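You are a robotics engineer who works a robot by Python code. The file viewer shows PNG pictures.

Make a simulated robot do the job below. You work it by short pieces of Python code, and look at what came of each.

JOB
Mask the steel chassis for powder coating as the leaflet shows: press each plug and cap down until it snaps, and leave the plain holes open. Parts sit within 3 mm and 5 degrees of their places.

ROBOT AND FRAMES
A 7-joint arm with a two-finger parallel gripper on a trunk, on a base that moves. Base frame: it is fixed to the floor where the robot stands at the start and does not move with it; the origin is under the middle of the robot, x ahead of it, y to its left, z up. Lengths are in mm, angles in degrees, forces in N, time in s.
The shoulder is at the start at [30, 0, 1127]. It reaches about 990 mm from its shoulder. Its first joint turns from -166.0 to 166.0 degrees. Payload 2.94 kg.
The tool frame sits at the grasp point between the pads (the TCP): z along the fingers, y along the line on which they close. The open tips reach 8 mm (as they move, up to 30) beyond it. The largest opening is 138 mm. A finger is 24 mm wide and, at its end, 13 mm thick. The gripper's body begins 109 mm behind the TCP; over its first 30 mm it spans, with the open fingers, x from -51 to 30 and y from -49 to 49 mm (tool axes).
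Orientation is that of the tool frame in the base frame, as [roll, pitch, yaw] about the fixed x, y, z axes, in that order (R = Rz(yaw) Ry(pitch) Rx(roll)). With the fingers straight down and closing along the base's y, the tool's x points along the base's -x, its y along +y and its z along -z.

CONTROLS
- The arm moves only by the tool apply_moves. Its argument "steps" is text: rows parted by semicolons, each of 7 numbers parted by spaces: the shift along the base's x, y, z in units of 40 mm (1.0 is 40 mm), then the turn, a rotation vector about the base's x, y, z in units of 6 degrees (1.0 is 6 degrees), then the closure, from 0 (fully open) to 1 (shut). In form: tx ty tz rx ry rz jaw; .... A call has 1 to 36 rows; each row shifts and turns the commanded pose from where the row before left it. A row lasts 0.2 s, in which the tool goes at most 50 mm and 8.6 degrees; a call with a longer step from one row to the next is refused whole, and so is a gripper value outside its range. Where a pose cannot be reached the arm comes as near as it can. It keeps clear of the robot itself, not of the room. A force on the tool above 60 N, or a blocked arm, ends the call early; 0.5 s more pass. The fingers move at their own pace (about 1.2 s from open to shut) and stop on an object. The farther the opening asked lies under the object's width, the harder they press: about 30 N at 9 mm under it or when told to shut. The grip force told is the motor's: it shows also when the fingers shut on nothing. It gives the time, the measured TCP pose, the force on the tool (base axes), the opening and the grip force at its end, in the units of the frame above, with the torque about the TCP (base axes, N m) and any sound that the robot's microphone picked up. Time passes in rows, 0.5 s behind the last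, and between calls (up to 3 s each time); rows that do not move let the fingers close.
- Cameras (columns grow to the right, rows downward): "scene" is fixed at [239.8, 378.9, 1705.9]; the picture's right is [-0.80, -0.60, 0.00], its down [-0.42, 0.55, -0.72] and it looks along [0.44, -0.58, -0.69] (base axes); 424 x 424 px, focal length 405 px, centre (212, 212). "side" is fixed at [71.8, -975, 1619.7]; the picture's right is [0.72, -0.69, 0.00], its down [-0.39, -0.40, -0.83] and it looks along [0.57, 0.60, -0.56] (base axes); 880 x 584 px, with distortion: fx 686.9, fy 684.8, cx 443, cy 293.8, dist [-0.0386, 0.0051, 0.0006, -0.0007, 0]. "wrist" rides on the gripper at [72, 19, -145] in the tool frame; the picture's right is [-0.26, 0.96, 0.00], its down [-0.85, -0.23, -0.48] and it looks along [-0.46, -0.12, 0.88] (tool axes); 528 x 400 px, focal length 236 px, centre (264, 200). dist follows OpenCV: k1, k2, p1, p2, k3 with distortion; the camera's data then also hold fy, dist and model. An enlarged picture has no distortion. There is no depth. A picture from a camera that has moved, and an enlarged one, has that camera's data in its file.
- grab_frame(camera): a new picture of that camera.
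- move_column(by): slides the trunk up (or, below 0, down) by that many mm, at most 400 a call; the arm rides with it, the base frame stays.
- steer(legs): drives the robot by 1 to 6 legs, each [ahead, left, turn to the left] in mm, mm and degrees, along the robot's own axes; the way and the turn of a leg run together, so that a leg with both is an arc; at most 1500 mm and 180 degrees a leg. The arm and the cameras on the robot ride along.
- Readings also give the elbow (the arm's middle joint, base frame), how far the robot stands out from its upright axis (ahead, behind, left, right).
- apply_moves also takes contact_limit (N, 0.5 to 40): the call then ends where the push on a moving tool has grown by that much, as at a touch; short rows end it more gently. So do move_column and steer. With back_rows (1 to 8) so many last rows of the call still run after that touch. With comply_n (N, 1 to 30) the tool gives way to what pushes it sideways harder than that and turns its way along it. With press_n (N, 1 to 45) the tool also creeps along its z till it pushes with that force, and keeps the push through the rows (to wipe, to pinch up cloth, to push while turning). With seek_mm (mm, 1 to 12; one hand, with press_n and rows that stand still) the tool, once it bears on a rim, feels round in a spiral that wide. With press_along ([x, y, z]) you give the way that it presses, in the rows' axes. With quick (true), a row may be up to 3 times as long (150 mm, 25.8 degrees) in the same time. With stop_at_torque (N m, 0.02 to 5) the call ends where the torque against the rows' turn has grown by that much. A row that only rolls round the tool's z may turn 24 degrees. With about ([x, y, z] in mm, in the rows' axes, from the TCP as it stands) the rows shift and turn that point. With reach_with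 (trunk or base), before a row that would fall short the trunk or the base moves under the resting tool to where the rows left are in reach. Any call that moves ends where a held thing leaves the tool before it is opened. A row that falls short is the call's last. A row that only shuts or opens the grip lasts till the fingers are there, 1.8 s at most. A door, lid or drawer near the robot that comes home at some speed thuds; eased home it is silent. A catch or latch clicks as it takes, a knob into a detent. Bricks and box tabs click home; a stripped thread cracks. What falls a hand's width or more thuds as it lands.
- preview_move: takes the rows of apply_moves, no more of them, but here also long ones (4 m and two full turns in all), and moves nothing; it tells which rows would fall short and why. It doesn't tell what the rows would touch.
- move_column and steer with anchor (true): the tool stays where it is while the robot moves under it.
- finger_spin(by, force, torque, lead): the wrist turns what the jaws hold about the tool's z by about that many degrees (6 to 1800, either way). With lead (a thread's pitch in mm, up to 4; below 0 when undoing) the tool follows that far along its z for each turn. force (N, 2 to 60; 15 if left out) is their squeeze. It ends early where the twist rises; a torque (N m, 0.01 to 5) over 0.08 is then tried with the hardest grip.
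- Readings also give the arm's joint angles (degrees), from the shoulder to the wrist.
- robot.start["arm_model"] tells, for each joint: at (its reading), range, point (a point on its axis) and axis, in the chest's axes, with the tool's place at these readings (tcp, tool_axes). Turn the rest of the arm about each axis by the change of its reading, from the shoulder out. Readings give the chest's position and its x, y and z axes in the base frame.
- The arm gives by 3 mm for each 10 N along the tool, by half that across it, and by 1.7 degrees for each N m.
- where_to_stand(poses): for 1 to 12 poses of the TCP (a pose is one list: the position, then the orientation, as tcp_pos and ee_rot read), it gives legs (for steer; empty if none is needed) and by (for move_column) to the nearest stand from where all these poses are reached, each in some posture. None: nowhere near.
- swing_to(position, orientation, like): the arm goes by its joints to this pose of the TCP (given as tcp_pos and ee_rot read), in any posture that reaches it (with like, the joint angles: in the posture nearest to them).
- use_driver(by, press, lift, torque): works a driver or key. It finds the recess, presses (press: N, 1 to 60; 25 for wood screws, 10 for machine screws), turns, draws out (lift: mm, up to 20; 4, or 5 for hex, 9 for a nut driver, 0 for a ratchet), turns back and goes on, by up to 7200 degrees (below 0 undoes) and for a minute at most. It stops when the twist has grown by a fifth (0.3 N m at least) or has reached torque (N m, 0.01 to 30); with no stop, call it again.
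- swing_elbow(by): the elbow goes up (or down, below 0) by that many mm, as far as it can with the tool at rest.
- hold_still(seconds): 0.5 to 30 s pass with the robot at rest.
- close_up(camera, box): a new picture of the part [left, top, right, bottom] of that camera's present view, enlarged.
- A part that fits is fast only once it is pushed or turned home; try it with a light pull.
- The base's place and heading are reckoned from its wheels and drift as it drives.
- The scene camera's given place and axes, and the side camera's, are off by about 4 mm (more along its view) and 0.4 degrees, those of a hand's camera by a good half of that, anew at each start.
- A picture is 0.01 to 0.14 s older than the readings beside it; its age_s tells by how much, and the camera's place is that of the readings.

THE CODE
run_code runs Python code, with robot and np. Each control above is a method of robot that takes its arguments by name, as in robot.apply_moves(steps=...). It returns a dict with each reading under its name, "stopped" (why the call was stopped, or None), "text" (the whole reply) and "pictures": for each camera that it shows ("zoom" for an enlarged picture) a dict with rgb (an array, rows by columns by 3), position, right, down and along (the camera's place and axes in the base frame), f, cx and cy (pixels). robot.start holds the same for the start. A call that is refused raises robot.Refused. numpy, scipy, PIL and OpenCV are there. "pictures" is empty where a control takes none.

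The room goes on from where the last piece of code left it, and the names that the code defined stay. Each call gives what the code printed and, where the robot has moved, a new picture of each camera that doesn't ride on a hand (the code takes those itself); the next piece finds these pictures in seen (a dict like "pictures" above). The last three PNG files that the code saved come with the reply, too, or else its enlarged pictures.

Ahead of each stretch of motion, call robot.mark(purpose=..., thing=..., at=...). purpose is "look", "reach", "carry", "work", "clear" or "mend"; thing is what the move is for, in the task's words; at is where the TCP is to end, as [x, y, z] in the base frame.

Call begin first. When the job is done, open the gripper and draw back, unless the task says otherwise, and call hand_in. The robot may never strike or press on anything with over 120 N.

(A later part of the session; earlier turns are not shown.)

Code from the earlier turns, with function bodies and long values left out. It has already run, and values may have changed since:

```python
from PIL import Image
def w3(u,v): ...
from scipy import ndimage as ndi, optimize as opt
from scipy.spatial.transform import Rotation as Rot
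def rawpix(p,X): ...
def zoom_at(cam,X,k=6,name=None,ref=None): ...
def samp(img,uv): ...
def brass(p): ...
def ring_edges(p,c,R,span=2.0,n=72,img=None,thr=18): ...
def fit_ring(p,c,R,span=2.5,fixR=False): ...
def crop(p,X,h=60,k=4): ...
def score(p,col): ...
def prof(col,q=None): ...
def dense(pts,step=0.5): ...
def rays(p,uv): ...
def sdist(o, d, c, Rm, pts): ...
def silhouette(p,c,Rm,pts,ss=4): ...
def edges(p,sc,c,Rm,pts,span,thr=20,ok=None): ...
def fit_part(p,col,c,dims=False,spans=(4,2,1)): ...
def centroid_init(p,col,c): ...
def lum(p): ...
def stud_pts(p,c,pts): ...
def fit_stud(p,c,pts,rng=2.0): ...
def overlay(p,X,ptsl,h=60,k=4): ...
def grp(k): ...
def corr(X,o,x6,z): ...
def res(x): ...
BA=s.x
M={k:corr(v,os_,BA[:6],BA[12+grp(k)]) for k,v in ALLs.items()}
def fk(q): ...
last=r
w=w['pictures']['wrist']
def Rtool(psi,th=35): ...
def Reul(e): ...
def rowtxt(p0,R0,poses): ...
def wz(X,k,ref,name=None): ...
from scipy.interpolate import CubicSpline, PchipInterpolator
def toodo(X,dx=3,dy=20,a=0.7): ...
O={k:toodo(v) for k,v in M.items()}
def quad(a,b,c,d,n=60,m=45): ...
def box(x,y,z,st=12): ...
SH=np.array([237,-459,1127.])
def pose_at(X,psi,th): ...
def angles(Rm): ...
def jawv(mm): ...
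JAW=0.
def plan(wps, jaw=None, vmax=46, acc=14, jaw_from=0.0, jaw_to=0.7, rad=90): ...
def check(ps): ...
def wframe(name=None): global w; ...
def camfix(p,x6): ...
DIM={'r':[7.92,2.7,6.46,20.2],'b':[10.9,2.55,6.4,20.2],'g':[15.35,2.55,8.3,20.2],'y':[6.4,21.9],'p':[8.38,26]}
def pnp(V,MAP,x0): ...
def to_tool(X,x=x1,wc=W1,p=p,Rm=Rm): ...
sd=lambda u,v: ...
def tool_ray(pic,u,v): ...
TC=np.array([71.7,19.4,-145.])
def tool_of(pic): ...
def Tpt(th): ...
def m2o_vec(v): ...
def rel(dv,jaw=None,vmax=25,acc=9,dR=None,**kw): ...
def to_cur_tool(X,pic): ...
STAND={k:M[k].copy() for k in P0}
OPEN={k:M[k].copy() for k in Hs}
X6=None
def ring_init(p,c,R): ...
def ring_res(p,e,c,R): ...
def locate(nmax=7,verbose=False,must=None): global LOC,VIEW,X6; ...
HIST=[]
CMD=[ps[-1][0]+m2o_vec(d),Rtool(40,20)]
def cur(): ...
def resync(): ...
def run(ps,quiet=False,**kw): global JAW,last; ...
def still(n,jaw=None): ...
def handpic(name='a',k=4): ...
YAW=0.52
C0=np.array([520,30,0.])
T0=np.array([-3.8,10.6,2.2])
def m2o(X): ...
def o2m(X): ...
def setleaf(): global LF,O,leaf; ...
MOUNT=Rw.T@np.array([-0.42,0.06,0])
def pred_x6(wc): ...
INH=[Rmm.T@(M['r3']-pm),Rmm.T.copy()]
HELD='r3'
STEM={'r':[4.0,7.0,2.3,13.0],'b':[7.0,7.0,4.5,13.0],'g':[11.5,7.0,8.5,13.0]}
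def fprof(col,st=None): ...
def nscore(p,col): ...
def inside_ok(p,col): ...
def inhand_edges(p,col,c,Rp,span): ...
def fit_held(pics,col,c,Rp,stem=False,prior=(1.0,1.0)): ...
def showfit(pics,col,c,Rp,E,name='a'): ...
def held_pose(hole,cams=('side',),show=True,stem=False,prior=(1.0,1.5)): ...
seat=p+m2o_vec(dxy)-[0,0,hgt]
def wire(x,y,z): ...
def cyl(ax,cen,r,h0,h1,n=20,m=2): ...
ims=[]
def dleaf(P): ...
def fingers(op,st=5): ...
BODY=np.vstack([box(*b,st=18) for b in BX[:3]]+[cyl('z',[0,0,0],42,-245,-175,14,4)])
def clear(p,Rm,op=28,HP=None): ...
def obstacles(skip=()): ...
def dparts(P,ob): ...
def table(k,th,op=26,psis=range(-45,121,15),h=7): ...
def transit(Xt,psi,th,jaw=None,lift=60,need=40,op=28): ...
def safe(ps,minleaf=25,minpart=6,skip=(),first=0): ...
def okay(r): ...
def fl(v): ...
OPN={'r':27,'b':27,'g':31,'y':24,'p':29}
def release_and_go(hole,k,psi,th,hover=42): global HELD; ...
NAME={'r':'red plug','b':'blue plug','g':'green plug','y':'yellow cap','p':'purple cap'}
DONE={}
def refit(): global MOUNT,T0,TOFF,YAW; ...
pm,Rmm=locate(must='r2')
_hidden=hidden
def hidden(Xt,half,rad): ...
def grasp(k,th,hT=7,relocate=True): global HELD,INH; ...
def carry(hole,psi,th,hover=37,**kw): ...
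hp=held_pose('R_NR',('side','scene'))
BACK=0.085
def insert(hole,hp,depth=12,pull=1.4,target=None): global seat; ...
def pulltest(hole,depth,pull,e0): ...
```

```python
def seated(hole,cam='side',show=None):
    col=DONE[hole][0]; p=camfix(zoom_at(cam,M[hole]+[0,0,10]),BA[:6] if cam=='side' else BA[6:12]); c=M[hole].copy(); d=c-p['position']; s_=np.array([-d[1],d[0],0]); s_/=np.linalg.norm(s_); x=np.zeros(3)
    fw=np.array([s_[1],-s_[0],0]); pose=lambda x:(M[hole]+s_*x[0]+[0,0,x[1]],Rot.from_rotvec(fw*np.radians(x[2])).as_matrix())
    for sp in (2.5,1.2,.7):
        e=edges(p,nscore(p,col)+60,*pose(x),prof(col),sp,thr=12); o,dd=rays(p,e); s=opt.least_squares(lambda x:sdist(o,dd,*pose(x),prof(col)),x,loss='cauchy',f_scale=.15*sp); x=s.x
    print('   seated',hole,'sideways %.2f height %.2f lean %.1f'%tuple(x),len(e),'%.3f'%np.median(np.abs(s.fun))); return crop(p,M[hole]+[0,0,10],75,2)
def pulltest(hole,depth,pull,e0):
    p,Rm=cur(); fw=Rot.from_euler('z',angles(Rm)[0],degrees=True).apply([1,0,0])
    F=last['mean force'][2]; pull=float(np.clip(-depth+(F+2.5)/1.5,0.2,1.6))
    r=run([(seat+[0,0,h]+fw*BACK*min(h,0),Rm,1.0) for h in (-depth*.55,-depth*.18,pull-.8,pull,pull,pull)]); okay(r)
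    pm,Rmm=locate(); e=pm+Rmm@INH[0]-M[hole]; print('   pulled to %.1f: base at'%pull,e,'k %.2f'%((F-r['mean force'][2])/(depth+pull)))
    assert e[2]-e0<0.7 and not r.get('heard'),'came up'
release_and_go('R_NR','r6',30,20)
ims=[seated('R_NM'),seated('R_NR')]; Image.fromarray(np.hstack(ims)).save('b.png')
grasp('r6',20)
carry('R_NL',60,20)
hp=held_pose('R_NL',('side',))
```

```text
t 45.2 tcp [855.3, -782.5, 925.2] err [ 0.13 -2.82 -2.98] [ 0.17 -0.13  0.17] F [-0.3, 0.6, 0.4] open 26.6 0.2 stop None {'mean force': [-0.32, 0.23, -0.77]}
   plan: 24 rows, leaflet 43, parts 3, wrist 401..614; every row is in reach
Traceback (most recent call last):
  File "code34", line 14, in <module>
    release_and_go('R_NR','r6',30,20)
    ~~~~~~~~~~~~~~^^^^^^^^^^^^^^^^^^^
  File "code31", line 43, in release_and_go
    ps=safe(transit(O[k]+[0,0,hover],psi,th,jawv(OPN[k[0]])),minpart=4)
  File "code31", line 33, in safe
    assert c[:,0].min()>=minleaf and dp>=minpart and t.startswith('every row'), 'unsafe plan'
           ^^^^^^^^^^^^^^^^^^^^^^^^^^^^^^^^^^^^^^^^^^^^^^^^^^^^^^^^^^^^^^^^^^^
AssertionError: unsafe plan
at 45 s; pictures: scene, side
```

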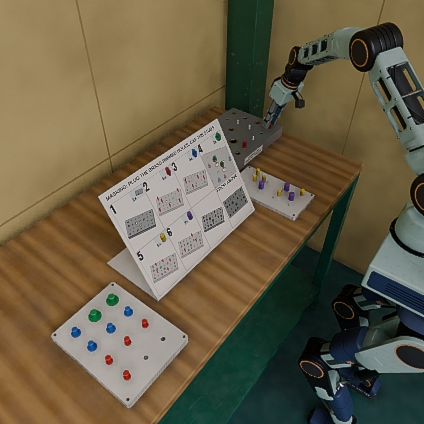

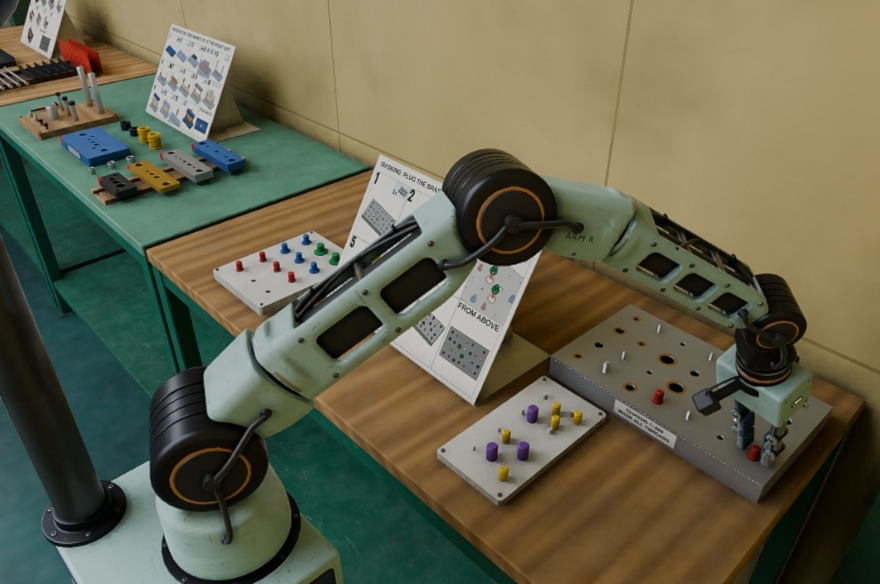

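```python
DEL=np.cross(np.radians(MOUNT),Tpt(20)-TC); print(DEL)
def pose_at(X,psi,th):
    Rm=Rtool(psi,th); return np.asarray(X,float)-Rm@(Tpt(th)+DEL),Rm
_fingers=fingers
def fingers(op,st=5): return _fingers(op,st)+DEL
def soft_sync(g=0.5):
    wframe(); CMD[0]=CMD[0]+g*((tool_of(w)[0]+np.array(last['tcp_pos']))/2-CMD[0])
def go(k,psi,th,hover=42,**kw):
    ps=safe(transit(O[k]+[0,0,hover],psi,th,jawv(OPN[k[0]]),**kw),minpart=2.5)
    robot.mark(purpose='reach',thing=NAME[k[0]],at=fl(pose_at(O[k]+[0,0,7],psi,th)[0]))
    okay(run(ps)); soft_sync()
def release(hole):
    global HELD
    col=HELD[0]; p,Rm=cur()
    robot.mark(purpose='clear',thing=NAME[col],at=fl(p))
    okay(run([(p,Rm,jawv(OPN[col]))])); STAND[HELD]=M[hole].copy(); DONE[hole]=HELD; HELD=None; soft_sync()
def carry(hole,psi,th,hover=37,**kw):
    ps=safe(transit(O[hole]+[0,0,hover],psi,th,op=16,**kw))
    robot.mark(purpose='carry',thing=NAME[HELD[0]],at=fl(pose_at(O[hole]+[0,0,7],psi,th)[0]))
    r=run(ps); okay(r); assert r['opening']>10; soft_sync(); print('   joints',r['joint angles'],'elbow',r['elbow'])
soft_sync(0.8)
go('r6',30,20)
ims=[seated('R_NM'),seated('R_NR')]; Image.fromarray(np.hstack(ims)).save('b.png')
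grasp('r6',20)
carry('R_NL',60,20)
hp=held_pose('R_NL',('side',))
```

```text
[ 1.06 -1.54  0.25]
   plan: 24 rows, leaflet 42, parts 7, wrist 401..615; every row is in reach
t 50.7 tcp [653.1, 86.8, 941.8] err [0.85 0.04 0.54] [ 0.08  0.05 -0.17] F [0.1, 1.1, 0.1] open 26.6 0.1 stop None {}
   seated R_NM sideways -0.04 height 0.48 lean 0.2 159 0.030
   seated R_NR sideways -0.02 height 0.37 lean 0.1 160 0.022
fix [  3.74 -11.02  -2.63  -0.32   0.1   -0.6 ] {'r6': [0.03, -0.03], 'r5': [0.03, 0.01], 'r4': [-0.01, -0.02], 'r1': [-0.02, 0.07], 'b1': [0.02, 0.0]}
   grasp shift [ -0.33  -1.44 -37.01]
   plan: 5 rows, leaflet 54, parts 5, wrist 601..605; every row is in reach
t 52.7 tcp [653.0, 85.0, 905.2] err [ 0.77 -0.56  0.41] [0.03 0.13 0.03] F [0.5, 0.3, 0.8] open 12.8 29.9 stop None {'mean force': [0.18, 0.04, 0.11]}
   plan: 20 rows, leaflet 35, parts 25, wrist 410..604; every row is in reach
t 57.2 tcp [858.2, -471.6, 955.2] err [-0.01  0.91 -0.65] [-0.  -0.  -0.1] F [0.2, 0.8, -0.4] open 12.8 29.8 stop None {}
   joints [16.3, 42.8, 10.3, 80.0, 14.9, 51.1, -77.1] elbow [499.7, -525.8, 1367.7]
fix [ -0.78 -11.93  -3.01  -0.36   0.09  -0.64] {'R_NL': [0.06, -0.01], 'B_N': [-0.03, -0.01], 'B_L': [-0.06, -0.0], 'R_ML': [0.02, 0.03], 'G_F': [-0.0, -0.02], 'R_FL': [0.02, 0.03]}
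held: predicted [-2.12  2.46 30.46] fit [-2.3   2.09 31.04] lean [0.5  1.08] res 0.046 [68, 75] in tool [ 7.27  0.41 31.39] []
at 57 s; pictures: scene, side, b.png, a.png
```

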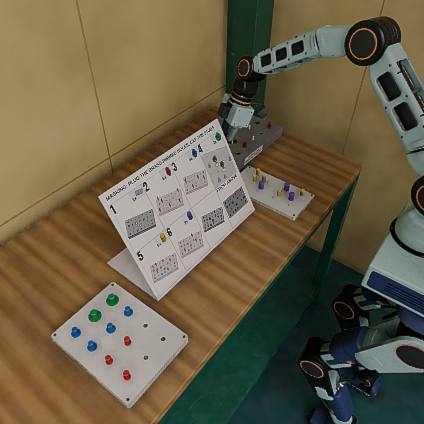

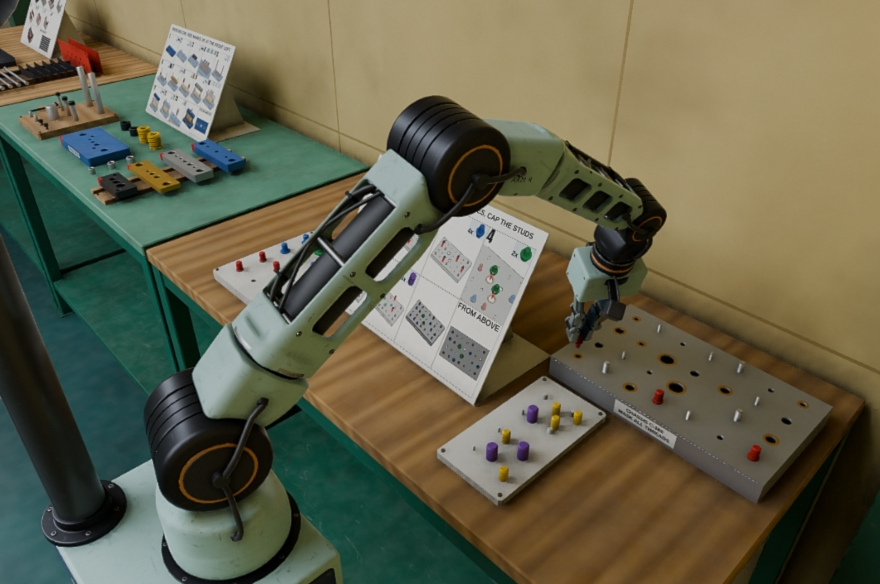

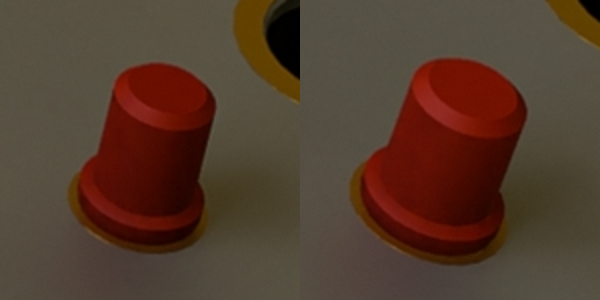

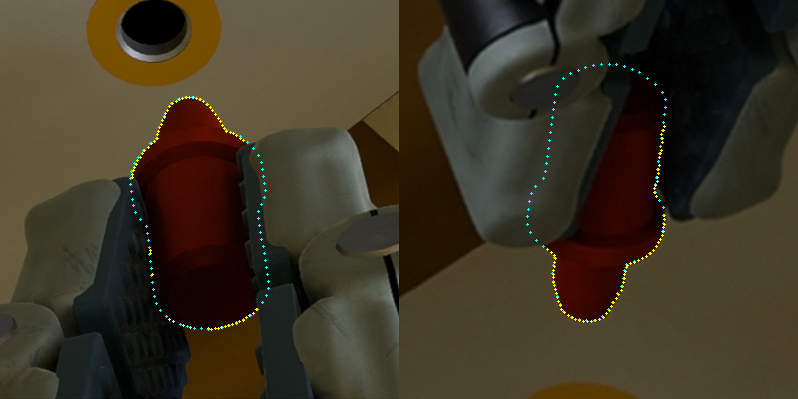

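```python
for k in DONE.values(): STAND[k][2]+=0.4
def release(hole):
    global HELD
    col=HELD[0]; p,Rm=cur()
    robot.mark(purpose='clear',thing=NAME[col],at=fl(p))
    okay(run([(p,Rm,jawv(OPN[col]))])); STAND[HELD]=M[hole]+[0,0,.4]; DONE[hole]=HELD; HELD=None; soft_sync()
insert('R_NL',hp)
release('R_NL'); go('r5',25,22); seated('R_NL')
grasp('r5',22); carry('R_ML',5,22)
hp=held_pose('R_ML',('side',))
```

```text
t 59.7 tcp [859.6, -474.5, 924.3] err [-0.86 -0.04 11.47] [ 0.38 -0.54 -0.2 ] F [-2.4, 2.4, 19.3] open 12.8 30.1 stop None {'mean force': [-2.47, 1.85, 19.46], 'heard': 'snap'}
fix [  1.55 -11.68  -2.9   -0.33   0.08  -0.6 ] {'B_N': [0.01, -0.0], 'B_L': [-0.02, -0.01], 'R_ML': [0.01, 0.02], 'G_F': [-0.02, -0.01], 'R_FL': [0.02, 0.01]}
   pressed: base at [ 0.02 -0.41  0.12]
t 61.0 tcp [860.1, -474.3, 924.4] err [-0.87 -0.72 -2.03] [-0.03  0.34 -0.1 ] F [-1.2, 1.9, -4.8] open 12.8 30.3 stop None {'mean force': [-0.81, 1.91, -4.72]}
fix [  0.84 -10.4   -2.75  -0.34   0.02  -0.66] {'B_N': [0.01, -0.01], 'B_L': [-0.02, -0.01], 'R_ML': [0.02, 0.02], 'G_F': [-0.03, -0.01], 'R_FL': [0.02, 0.01]}
   pulled to 1.6: base at [ 0.09 -0.39  0.22] k 1.78
t 62.6 tcp [860.1, -474.3, 924.6] err [-0.87 -0.72 -1.83] [-0.04  0.13 -0.27] F [-0.1, -0.8, -0.5] open 26.8 0.1 stop None {'mean force': [-0.32, -0.16, -0.31]}
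   plan: 22 rows, leaflet 33, parts 5, wrist 409..648; every row is in reach
t 67.6 tcp [650.5, 142.1, 943.2] err [-1.2   0.34  1.99] [ 0.  -0.  -0.1] F [0.4, 0.3, 0.1] open 26.8 0.0 stop None {}
   seated R_NL sideways -0.10 height 0.20 lean 0.2 160 0.032
fix [  4.49 -10.88  -2.92  -0.23   0.26  -0.5 ] {'r5': [0.05, 0.01], 'r4': [-0.04, -0.03], 'b2': [0.04, -0.05], 'r1': [-0.03, 0.07], 'b3': [0.04, -0.0]}
   grasp shift [  0.54  -1.31 -38.11]
   plan: 5 rows, leaflet 100, parts 5, wrist 644..647; every row is in reach
t 69.6 tcp [651.6, 138.9, 905.4] err [-0.15 -1.75  0.99] [-0.  -0.  -0.2] F [0.0, 0.1, -0.4] open 13.3 30.0 stop None {'mean force': [0.12, 0.05, -0.32]}
   plan: 24 rows, leaflet 41, parts 26, wrist 421..646; every row is in reach
t 74.9 tcp [963.8, -526.3, 956.2] err [-0.62 -1.2   0.4 ] [ 0.01 -0.1   0.3 ] F [-0.1, -0.7, 0.0] open 13.3 29.4 stop None {}
   joints [4.3, 50.8, -6.2, 65.0, 13.7, 43.4, -20.2] elbow [536.6, -481.8, 1331.2]
fix [  3.67 -12.78  -2.55  -0.3    0.34  -0.61] {'R_ML': [-0.02, 0.03], 'B_L': [-0.04, -0.0], 'G_F': [-0.07, -0.03], 'R_FL': [0.07, 0.04], 'G_N': [0.05, 0.0], 'r3': [0.22, 0.06], 'B_M': [-0.06, -0.04]}
held: predicted [-0.16 -1.11 31.26] fit [-0.2  -1.31 31.7 ] lean [0.98 1.1 ] res 0.066 [69, 84] in tool [ 7.43  0.25 31.56] []
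at 75 s; pictures: scene, side, a.png
```

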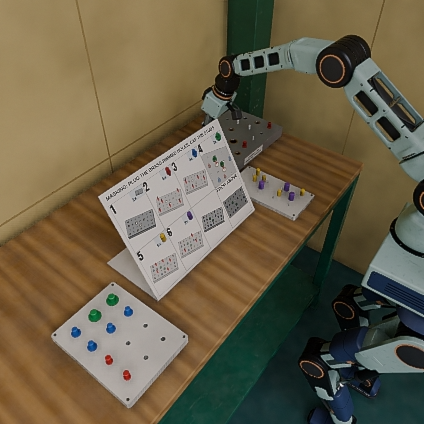

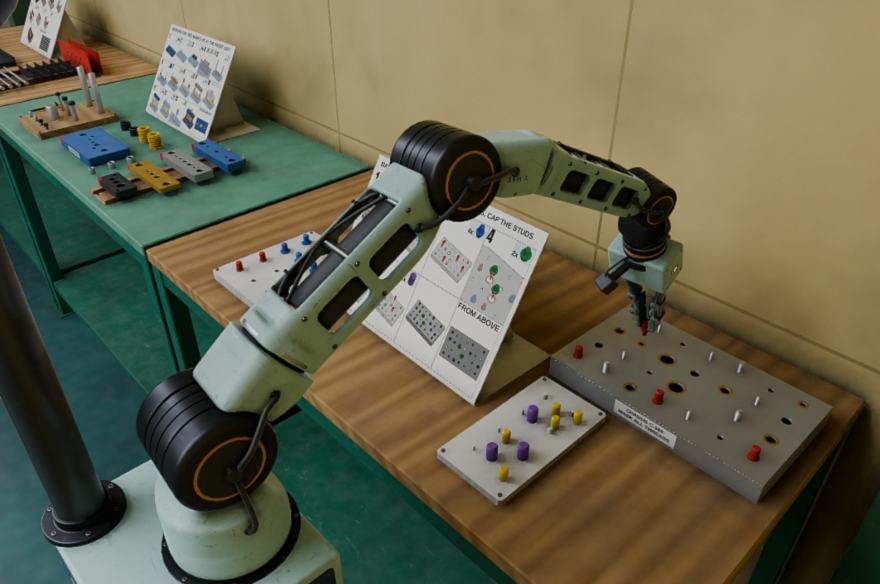

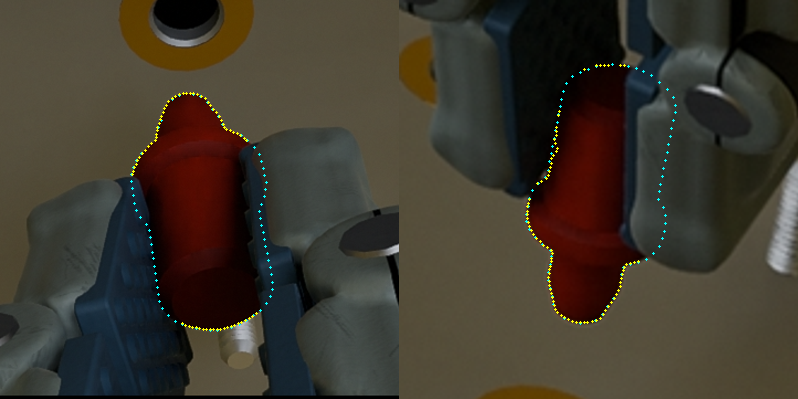

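```python
KEST=1.65
def pulltest(hole,depth,pull,e0):
    p,Rm=cur(); fw=Rot.from_euler('z',angles(Rm)[0],degrees=True).apply([1,0,0])
    F=last['mean force'][2]; pull=float(np.clip(-depth+(F+2.7)/KEST,0.6,1.4))
    r=run([(seat+[0,0,h]+fw*BACK*min(h,0),Rm,1.0) for h in (-depth*.55,-depth*.18,pull-.8,pull,pull,pull)]); okay(r)
    pm,Rmm=locate(); e=pm+Rmm@INH[0]-M[hole]; print('   pulled to %.1f: base at'%pull,e,'k %.2f'%((F-r['mean force'][2])/(depth+pull)))
    assert e[2]-e0<0.7 and not r.get('heard'),'came up'
    assert r['mean force'][2]<-1.0,'pull too weak'
insert('R_ML',hp)
release('R_ML'); go('r1',30,28); seated('R_ML')
grasp('r1',28); carry('R_FL',15,28)
hp=held_pose('R_FL',('side',))
```

```text
t 77.4 tcp [964.9, -525.3, 924.3] err [ 1.6  -1.21 11.84] [-0.03 -0.71  0.26] F [-2.5, -0.2, 17.1] open 13.3 29.9 stop None {'mean force': [-2.85, -0.77, 16.27], 'heard': 'snap'}
fix [  3.04 -11.64  -1.99  -0.18   0.29  -0.61] {'B_L': [-0.01, 0.02], 'G_F': [-0.02, -0.05], 'G_N': [0.05, 0.02], 'B_M': [-0.02, 0.0]}
   pressed: base at [ 0.4  -0.08 -0.38]
t 78.7 tcp [965.3, -525.3, 924.5] err [ 0.98 -1.3  -0.56] [ 0.1  -0.09  0.34] F [-0.1, -0.7, 0.5] open 13.3 29.7 stop None {'mean force': [0.22, -0.15, 0.39]}
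fix [  2.14 -12.24  -1.73  -0.25   0.18  -0.6 ] {'B_L': [-0.01, 0.01], 'G_F': [-0.02, -0.03], 'G_N': [0.06, 0.01], 'B_M': [-0.03, 0.0]}
   pulled to 0.6: base at [ 0.47 -0.09 -0.31] k 1.26
Traceback (most recent call last):
  File "code37", line 10, in <module>
    insert('R_ML',hp)
    ~~~~~~^^^^^^^^^^^
  File "code33", line 16, in insert
    pulltest(hole,depth,pull,e[2])
    ~~~~~~~~^^^^^^^^^^^^^^^^^^^^^^
  File "code37", line 9, in pulltest
    assert r['mean force'][2]<-1.0,'pull too weak'
           ^^^^^^^^^^^^^^^^^^^^^^^
AssertionError: pull too weak
at 79 s; pictures: scene, side, 387_zoom.png, 388_zoom.png, 389_zoom.png
```

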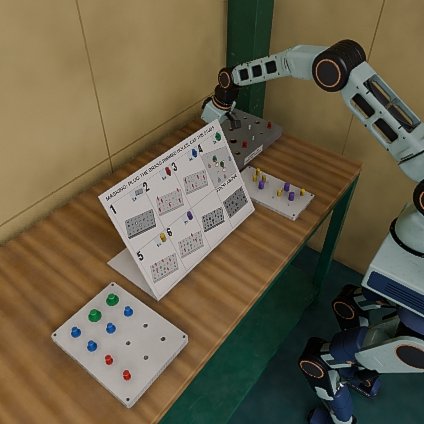

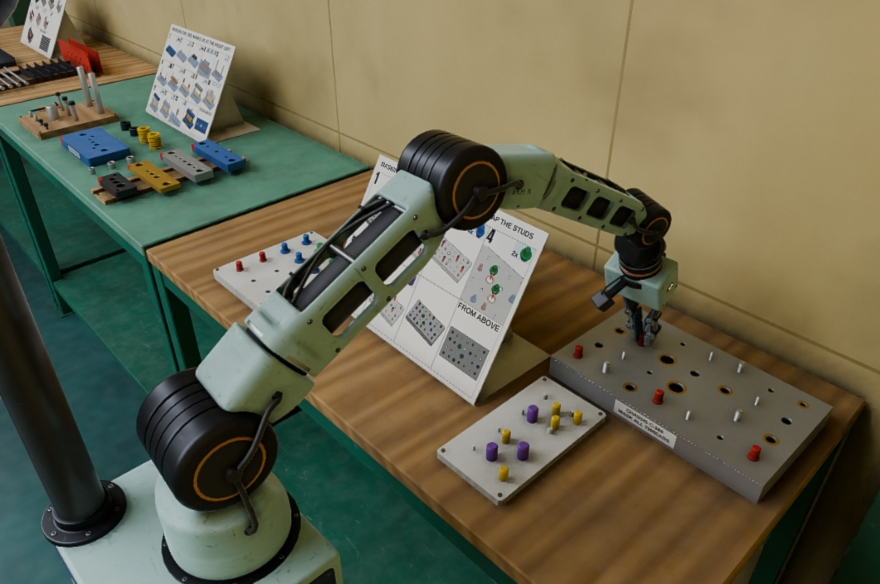

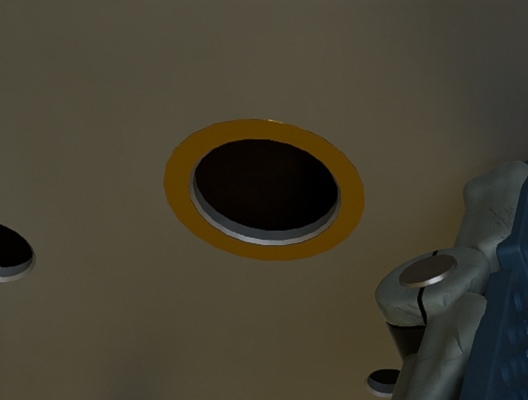

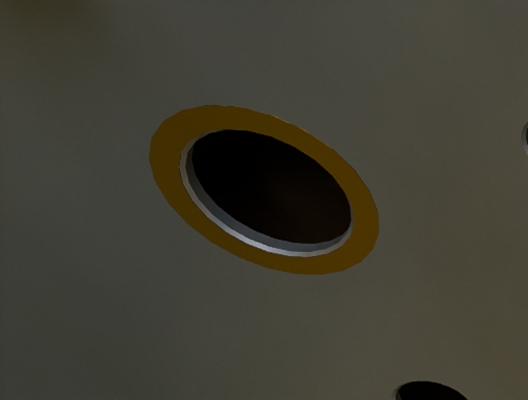

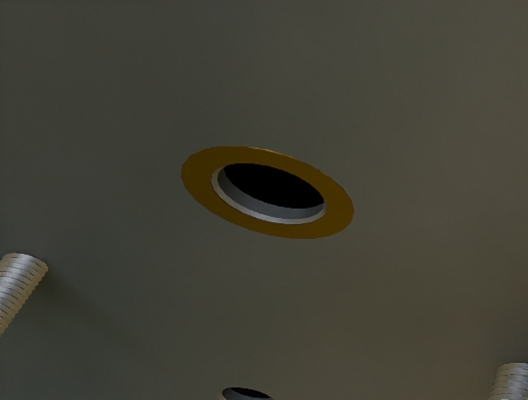

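```python
def kest(hole): return 1/max(0.53,0.565+(np.linalg.norm((O[hole]-SH)[:2])-640)*0.0021)
def morepull(hole):
    p,Rm=cur(); dz=min((last['mean force'][2]+2.7)/kest(hole),4); r=run([(p+[0,0,dz],Rm,1.0)]*3); okay(r); return r
def pulltest(hole,depth,pull,e0):
    p,Rm=cur(); fw=Rot.from_euler('z',angles(Rm)[0],degrees=True).apply([1,0,0]); k=kest(hole)
    F=last['mean force'][2]; zero=float(np.clip(0.5*(-depth+F/k)-0.5*e0-0.2,-1.2,1.5)); pull=zero+2.8/k
    r=run([(seat+[0,0,h]+fw*BACK*min(h,0),Rm,1.0) for h in (-depth*.55,-depth*.18,pull-1,pull,pull,pull)]); okay(r)
    kk=(F-r['mean force'][2])/(depth+pull)
    if r['mean force'][2]>-1.2: r=morepull(hole)
    pm,Rmm=locate(); e=pm+Rmm@INH[0]-M[hole]; print('   pulled to %.1f: base at'%pull,e,'k %.2f (est %.2f)'%(kk,k))
    assert e[2]-e0<0.7 and not r.get('heard'),'came up'
    assert r['mean force'][2]<-1.0,'pull too weak'
r=morepull('R_ML'); pm,Rmm=locate(); e=pm+Rmm@INH[0]-M['R_ML']; print(e); assert e[2]<0.4 and r['mean force'][2]<-1
release('R_ML'); go('r1',30,28); seated('R_ML')
grasp('r1',28); carry('R_FL',15,28)
hp=held_pose('R_FL',('side',))
```

```text
t 79.4 tcp [964.0, -523.9, 924.8] err [-0.32  0.1  -2.62] [0.08 0.11 0.34] F [-0.1, 0.5, -6.0] open 13.3 30.2 stop None {'mean force': [0.56, 0.04, -5.17]}
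fix [  2.95 -12.37  -3.27  -0.22   0.32  -0.59] {'B_L': [-0.0, 0.03], 'G_F': [-0.02, -0.04], 'G_N': [0.06, 0.0], 'B_M': [-0.03, -0.0]}
[ 0.48 -0.09 -0.2 ]
t 81.2 tcp [964.5, -523.9, 925.2] err [ 0.18  0.1  -2.22] [-0.03  0.3   0.3 ] F [0.6, -0.9, -0.8] open 26.6 0.1 stop None {'mean force': [-0.29, 0.22, -0.39]}
   plan: 25 rows, leaflet 42, parts 6, wrist 391..643; every row is in reach
t 86.7 tcp [595.3, 195.3, 941.9] err [ 0.17 -0.15  0.94] [-0.23 -0.13 -0.04] F [-0.2, 0.3, -0.3] open 26.6 0.1 stop None {}
   seated R_ML sideways -0.10 height 0.48 lean 0.1 160 0.048
fix [  4.85 -10.78  -2.19  -0.25   0.08  -0.62] {'r1': [0.01, -0.01]}
   grasp shift [ -1.1   -0.93 -36.38]
   plan: 5 rows, leaflet 171, parts 6, wrist 639..643; every row is in reach
t 88.7 tcp [595.1, 193.0, 904.6] err [ 1.   -1.6  -0.31] [ 0.05 -0.09  0.  ] F [0.0, -0.8, 0.0] open 13.3 30.1 stop None {'mean force': [0.08, 0.06, -0.04]}
   plan: 26 rows, leaflet 41, parts 28, wrist 398..665; every row is in reach
t 94.4 tcp [1019.4, -480.0, 955.3] err [ 0.12 -1.21 -0.25] [0.03 0.22 0.15] F [0.6, -0.1, 0.0] open 13.3 29.9 stop None {}
   joints [6.1, 57.9, 1.7, 53.4, 11.7, 43.0, -26.8] elbow [560.4, -488.3, 1290.2]
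fix [  1.94 -12.3   -3.34  -0.31   0.44  -0.64] {'R_FL': [0.03, 0.03], 'B_L': [-0.01, -0.02], 'G_F': [-0.01, -0.01]}
held: predicted [-0.22 -1.17 30.24] fit [-0.23 -1.53 29.38] lean [0.66 1.95] res 0.041 [81, 86] in tool [ 9.37  0.11 32.4 ] []
at 94 s; pictures: scene, side, a.png
```

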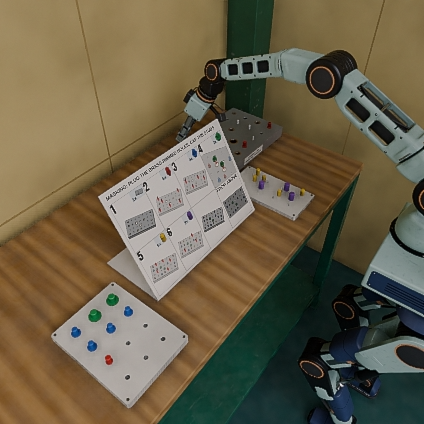

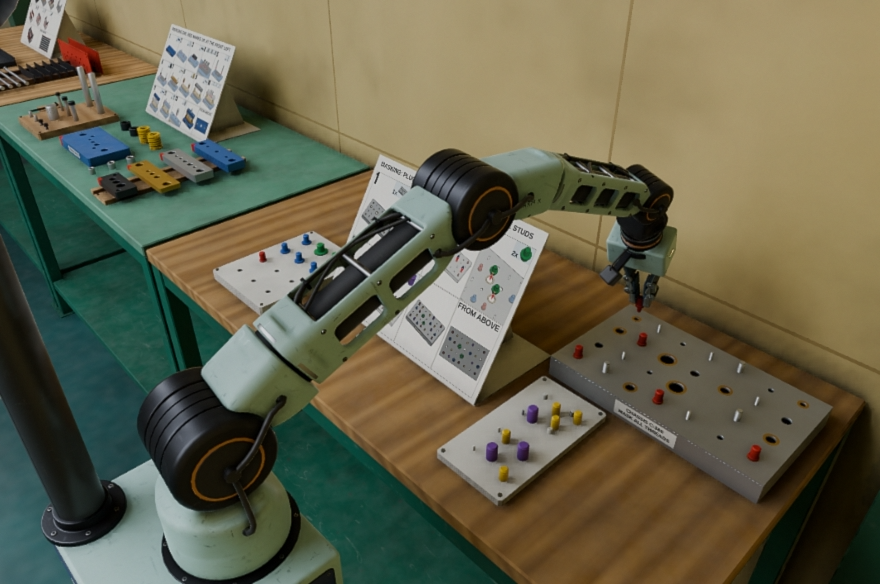

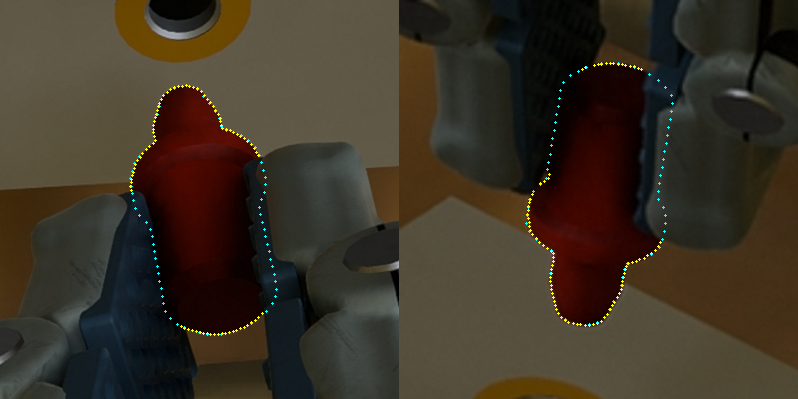

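```python
def morepull(hole):
    p,Rm=cur(); dz=min((last['mean force'][2]+2.9)/2.0,3); r=run([(p+[0,0,dz],Rm,1.0)]*3); okay(r); return r
insert('R_FL',hp,depth=14.5)
release('R_FL'); go('r4',30,38); seated('R_FL')
grasp('r4',38,hT=6.5); carry('R_FR',-20,38)
hp=held_pose('R_FR',('side','scene'))
```

```text
t 96.9 tcp [1019.4, -479.2, 926.1] err [ 0.71 -1.36 14.2 ] [ 0.09 -1.01  0.1 ] F [-0.5, -1.3, 17.1] open 12.8 29.7 stop None {'mean force': [-0.62, -1.32, 16.72], 'heard': 'snap'}
fix [  4.59 -12.67  -3.22  -0.21   0.28  -0.58] {'B_L': [0.0, 0.0], 'G_F': [-0.0, -0.0]}
   pressed: base at [ 0.57  0.1  -0.17]
t 98.2 tcp [1019.6, -479.4, 925.5] err [-0.28 -1.88 -3.32] [-0.14  0.17  0.15] F [2.8, -1.2, -5.4] open 12.8 29.9 stop None {'mean force': [2.44, -1.48, -5.34]}
fix [  2.51 -12.92  -3.09  -0.24   0.3   -0.6 ] {'B_L': [0.0, 0.0], 'G_F': [-0.0, -0.0]}
   pulled to 2.4: base at [ 0.61 -0.   -0.21] k 1.30 (est 1.14)
t 99.4 tcp [1019.2, -478.8, 927.2] err [-0.68 -1.28 -1.62] [-0.05  0.19  0.2 ] F [0.3, 0.5, 0.2] open 26.4 0.0 stop None {'mean force': [0.15, -0.62, -0.51]}
   plan: 26 rows, leaflet 42, parts 6, wrist 380..665; every row is in reach
t 105.1 tcp [647.0, 193.0, 942.2] err [-0.08 -0.64  2.01] [-0.25 -0.03  0.02] F [0.0, 0.5, 0.8] open 26.4 0.0 stop None {}
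   seated R_FL sideways -0.06 height 0.47 lean -0.3 160 0.031
fix [  4.79 -10.6   -2.01  -0.16   0.16  -0.66] {'r4': [-0.05, -0.03], 'b2': [0.07, 0.01], 'b3': [-0.07, -0.01], 'g2': [0.03, 0.0]}
   grasp shift [ -0.02  -1.32 -37.56]
   plan: 5 rows, leaflet 145, parts 5, wrist 626..628; every row is in reach
t 107.0 tcp [647.5, 190.9, 904.2] err [ 0.68 -1.43  0.82] [-0.07 -0.04  0.14] F [-0.4, 0.7, -0.1] open 13.3 29.8 stop None {'mean force': [0.08, 0.25, 0.14]}
   plan: 29 rows, leaflet 42, parts 28, wrist 390..674; every row is in reach
t 113.3 tcp [1012.1, -783.8, 955.6] err [ 0.22 -0.83  0.82] [ 0.04 -0.12  0.06] F [-0.1, -0.2, -0.2] open 12.8 29.5 stop None {}
   joints [18.6, 62.7, -13.3, 49.3, 23.1, 31.8, -15.8] elbow [555.9, -571.5, 1261.8]
fix [  2.16 -13.98  -2.86   0.     0.36  -0.71] {'R_FR': [0.0, 0.0]}
held: predicted [-0.21 -1.84 32.21] fit [-0.43 -2.12 30.39] lean [1.57 0.74] res 0.074 [89, 73, 25] in tool [11.95  0.12 32.  ] []
at 113 s; pictures: scene, side, a.png
```

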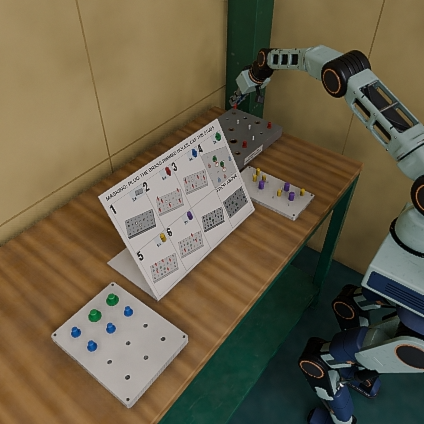

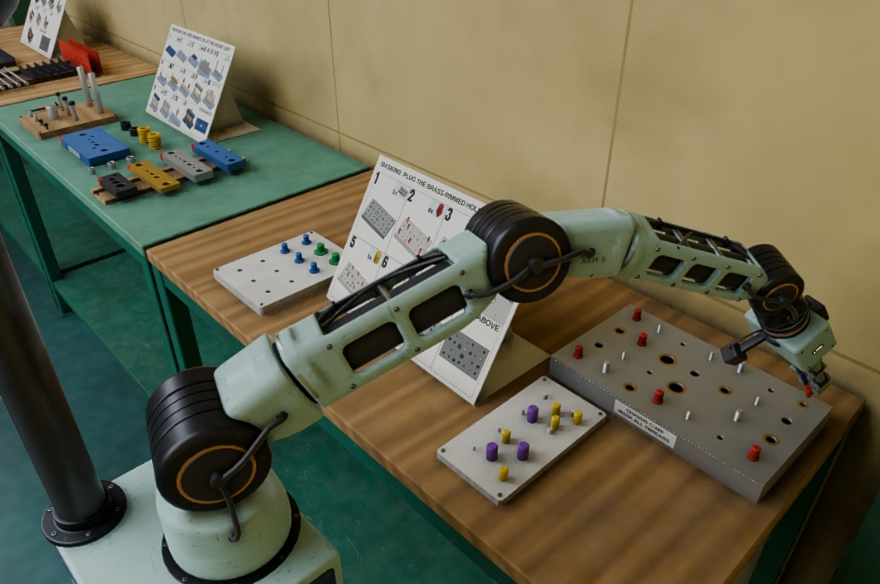

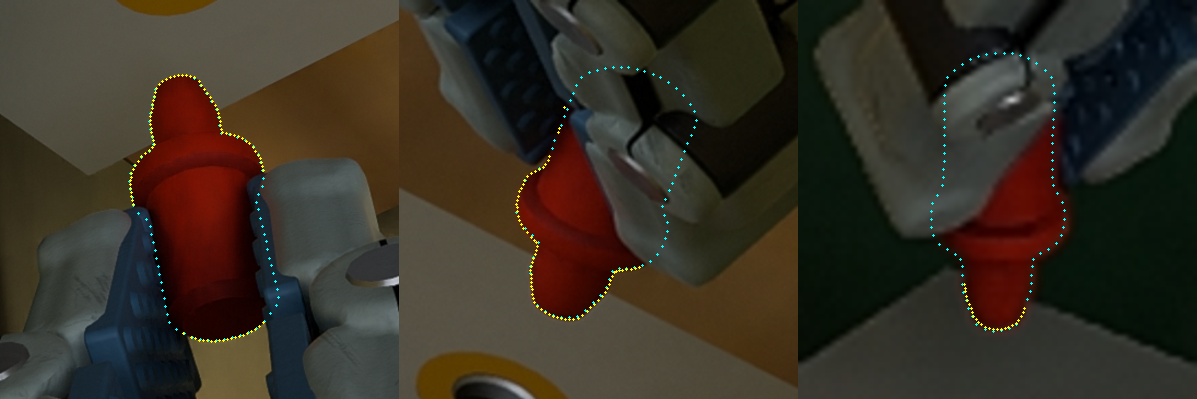

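```python
_locate=locate
def locate(nmax=7,verbose=False,must=None):
    global X6,LOC,VIEW
    try: return _locate(nmax,verbose,must)
    except Exception as ex:
        print('   no features',repr(ex)[:60]); LOC={};VIEW={}; X6=pred_x6(w); return tool_of(camfix(w,X6))
def kest(hole): return 1/max(0.53,0.565+(np.linalg.norm((O[hole]-SH)[:2])-640)*0.0015)
def insert(hole,hp,force=18,target=None):
    global seat,E0,DEPTH
    c,Rp,pm,Rmm=hp; col=HELD[0]; INH[0]=Rmm.T@(c-pm); INH[1]=Rmm.T@Rp; depth=DEPTH=force/kest(hole)+0.8
    tgt=target if target is not None else (LOC.get(hole,M[hole])+M[hole])/2
    tip=c-(7 if col in 'rbg' else 0)*Rp[:,2]; dxy=m2o_vec(np.r_[(tgt-tip)[:2],0]); hgt=c[2]-M[hole][2]
    assert np.linalg.norm(dxy)<7 and np.degrees(np.linalg.norm(Rp[:2,2]))<3.5
    p,Rm=cur(); seat=p+dxy-[0,0,hgt]; fw=Rot.from_euler('z',angles(Rm)[0],degrees=True).apply([1,0,0])
    n=int(np.ceil((hgt+depth)/4.6)); hs=np.linspace(hgt,-depth,n+1)[1:]; fs=[.45,.08]+[0]*n
    ps=[(seat+[0,0,h]-dxy*f+fw*BACK*min(h,0),Rm,1.0) for h,f in zip(hs,fs)]; ps+=[ps[-1]]*2
    robot.mark(purpose='work',thing=NAME[col],at=fl(seat))
    r=run(ps,contact_limit=min(40,force+16)); okay(r); OPEN.pop(hole,None)
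    pm,Rmm=locate(); e=pm+Rmm@INH[0]-M[hole]; E0=e[2]; print('   pressed: base at',e)
    assert 'snap' in str(r.get('heard')) and e[2]<(0.9 if len(VIEW)>1 else 2),'not home'
    pulltest(hole,depth,e[2])
def pulltest(hole,depth,e0):
    p,Rm=cur(); fw=Rot.from_euler('z',angles(Rm)[0],degrees=True).apply([1,0,0]); k=kest(hole); good=len(VIEW)>1
    F=last['mean force'][2]; zero=float(np.clip(0.5*(-depth+F/k)-(0.6*e0 if good else 0)-0.1,-1.2,1.2)); pull=zero+1.9
    r=run([(seat+[0,0,h]+fw*BACK*min(h,0),Rm,1.0) for h in (-depth*.55,-depth*.18,pull-1,pull,pull,pull)]); okay(r)
    kk=(F-r['mean force'][2])/(depth+pull)
    if r['mean force'][2]>-1.2 and not r.get('heard'): r=morepull(hole)
    pm,Rmm=locate(); e=pm+Rmm@INH[0]-M[hole]; print('   pulled to %.1f: base at'%pull,e,'k %.2f (est %.2f)'%(kk,k))
    assert e[2]-e0<(0.7 if good and len(VIEW)>1 else 2.2) and not r.get('heard'),'came up'
    assert r['mean force'][2]<-1.0,'pull too weak'
insert('R_FR',hp,17.5)
release('R_FR'); go('b3',10,22); im=seated('R_FR'); Image.fromarray(im).save('b.png')
pm,Rmm=locate(must='b3'); print(LOC['b3']+[0,0,7]-(pm+Rmm@Tpt(22))); z=handpic(k=2)
```

```text
t 116.0 tcp [1011.7, -783.0, 923.9] err [ 0.44 -2.56 15.06] [-0.44 -1.22 -0.  ] F [-3.2, 0.0, 18.5] open 12.8 30.1 stop None {'mean force': [-2.97, 0.61, 17.29], 'heard': 'snap'}
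fix [  2.01 -13.87  -2.62   0.     0.33  -0.66] {'B_R': [0.0, 0.0]}
   pressed: base at [ 0.84 -0.66 -0.79]
t 117.3 tcp [1013.2, -781.0, 924.3] err [ 0.64 -0.09 -2.04] [0.18 0.04 0.22] F [0.1, -0.1, -3.4] open 12.8 29.6 stop None {'mean force': [0.26, -0.15, -2.41]}
fix [  2.21 -12.15  -2.87   0.04   0.32  -0.64] {}
   pulled to 1.3: base at [ 1.29  2.1  -2.48] k 1.13 (est 1.14)
t 118.1 tcp [1014.2, -782.6, 927.2] err [ 1.64 -1.69  0.86] [ 0. -0. -0.] F [0.6, -0.3, 0.1] open 26.6 0.1 stop None {'mean force': [-0.12, -0.15, -1.27]}
   plan: 27 rows, leaflet 42, parts 5, wrist 364..674; every row is in reach
t 124.2 tcp [706.9, 87.1, 940.5] err [ 0.34 -0.69 -0.71] [-0.07 -0.11 -0.14] F [-0.4, -0.7, 0.1] open 26.6 0.0 stop None {}
   seated R_FR sideways -0.11 height 0.43 lean 0.3 160 0.037
fix [  5.37 -11.25  -2.32  -0.24   0.18  -0.65] {'b3': [-0.02, -0.06], 'b2': [0.06, 0.04], 'b1': [0.01, 0.01], 'b4': [0.01, 0.02]}
[ -0.65   0.17 -35.21]
at 124 s; pictures: scene, side, b.png, a.png
```

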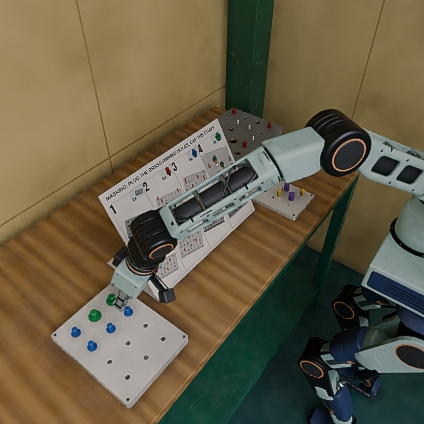

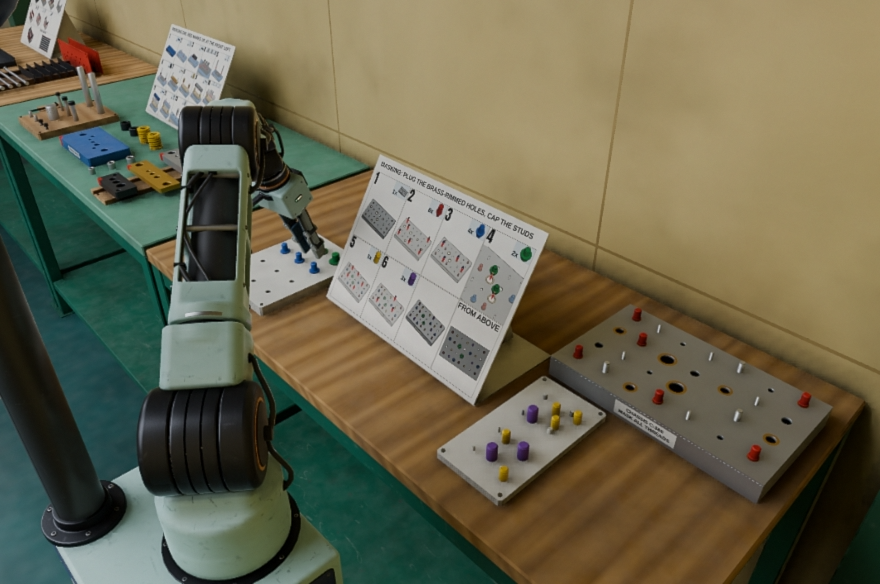

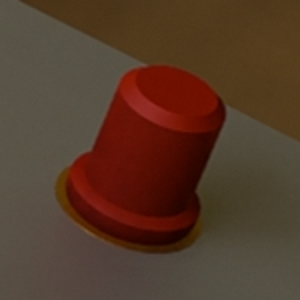

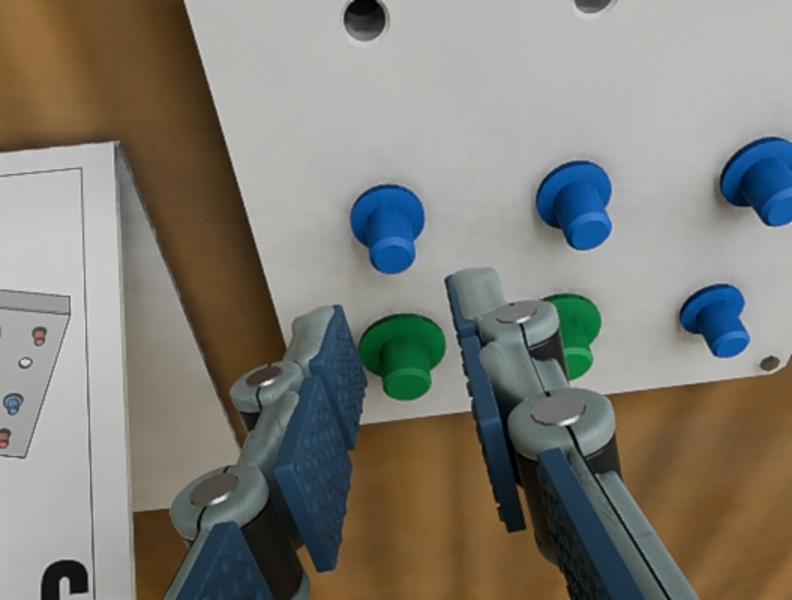

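```python
def hT_for(th): return 2.55+2.0+(12.4-Tpt(th)[0])*np.sin(np.radians(th))
def grasp(k,th,hT=None,minpart=1.0):
    global HELD,INH
    hT=hT or hT_for(th); pm,Rmm=locate(must=k)
    c=LOC[k]; d=c+[0,0,hT]-(pm+Rmm@Tpt(th)); print('   grasp shift',d); assert np.linalg.norm(d[:2])<6
    p,Rm=cur(); dv=m2o_vec(d); n=5 if abs(d[2])<42 else 6
    fz={5:[.14,.42,.72,.93,1],6:[.1,.32,.58,.8,.95,1]}[n]; fx=[.5,.9]+[1]*(n-2)
    ps=safe([(p+dv*[a,a,b],Rm,JAW) for a,b in zip(fx,fz)],minpart=3,skip=[k])
    r=run(ps+[(ps[-1][0],Rm,JAW),(ps[-1][0],Rm,1.0)]); okay(r)
    Rt=Rtool(0,th); INH=[Tpt(th)+Rt.T@[0,0,-hT],Rt.T.copy()]; HELD=k; STAND.pop(k)
    wd=2*DIM[k[0]][2 if k[0] in 'rbg' else 0]; assert abs(r['opening']-wd)<1.5 and r['gripper_force']>20,'bad grip'
STEM['b']=[7.1,8,5.3,12.1]; STEM['g']=[11.6,8,9.5,12.1]
grasp('b3',22); carry('B_N',0,22)
hp=held_pose('B_N',('side','scene'),stem=True)
```

```text
fix [  5.35 -11.25  -2.33  -0.24   0.17  -0.65] {'b3': [-0.02, -0.06], 'b2': [0.05, 0.04], 'b1': [0.01, 0.01], 'b4': [0.0, 0.02]}
   grasp shift [ -0.64   0.17 -34.86]
   plan: 5 rows, leaflet 36, parts 18, wrist 645..648; every row is in reach
t 126.2 tcp [705.3, 85.8, 906.6] err [-0.46 -1.89  0.57] [-0.17 -0.13 -0.08] F [-0.1, -0.2, 0.5] open 13.0 30.1 stop None {'mean force': [0.13, -0.01, 0.21]}
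   plan: 21 rows, leaflet 42, parts 26, wrist 398..648; every row is in reach
t 130.9 tcp [853.7, -575.8, 956.3] err [ 0.35 -0.73  0.5 ] [-0.19  0.1   0.03] F [0.5, 0.0, 0.2] open 13.0 30.1 stop None {}
   joints [8.2, 35.1, -6.8, 94.2, 16.6, 30.3, -25.4] elbow [469.6, -495.2, 1400.8]
fix [  2.96 -11.15  -2.88  -0.29   0.27  -0.61] {'B_N': [0.03, -0.0], 'r6': [0.08, -0.18], 'r5': [0.23, 0.08], 'B_L': [-0.01, -0.01], 'r1': [-0.05, 0.15], 'r2': [-0.15, 0.03]}
held: predicted [-0.18 -0.57 31.13] fit [-0.16 -0.63 31.2 ] lean [0.58 0.65] res 0.053 [73, 59, 67] in tool [ 7.62  0.39 32.26] [ 7.16  7.92  5.89 12.2 ]
at 131 s; pictures: scene, side, a.png
```

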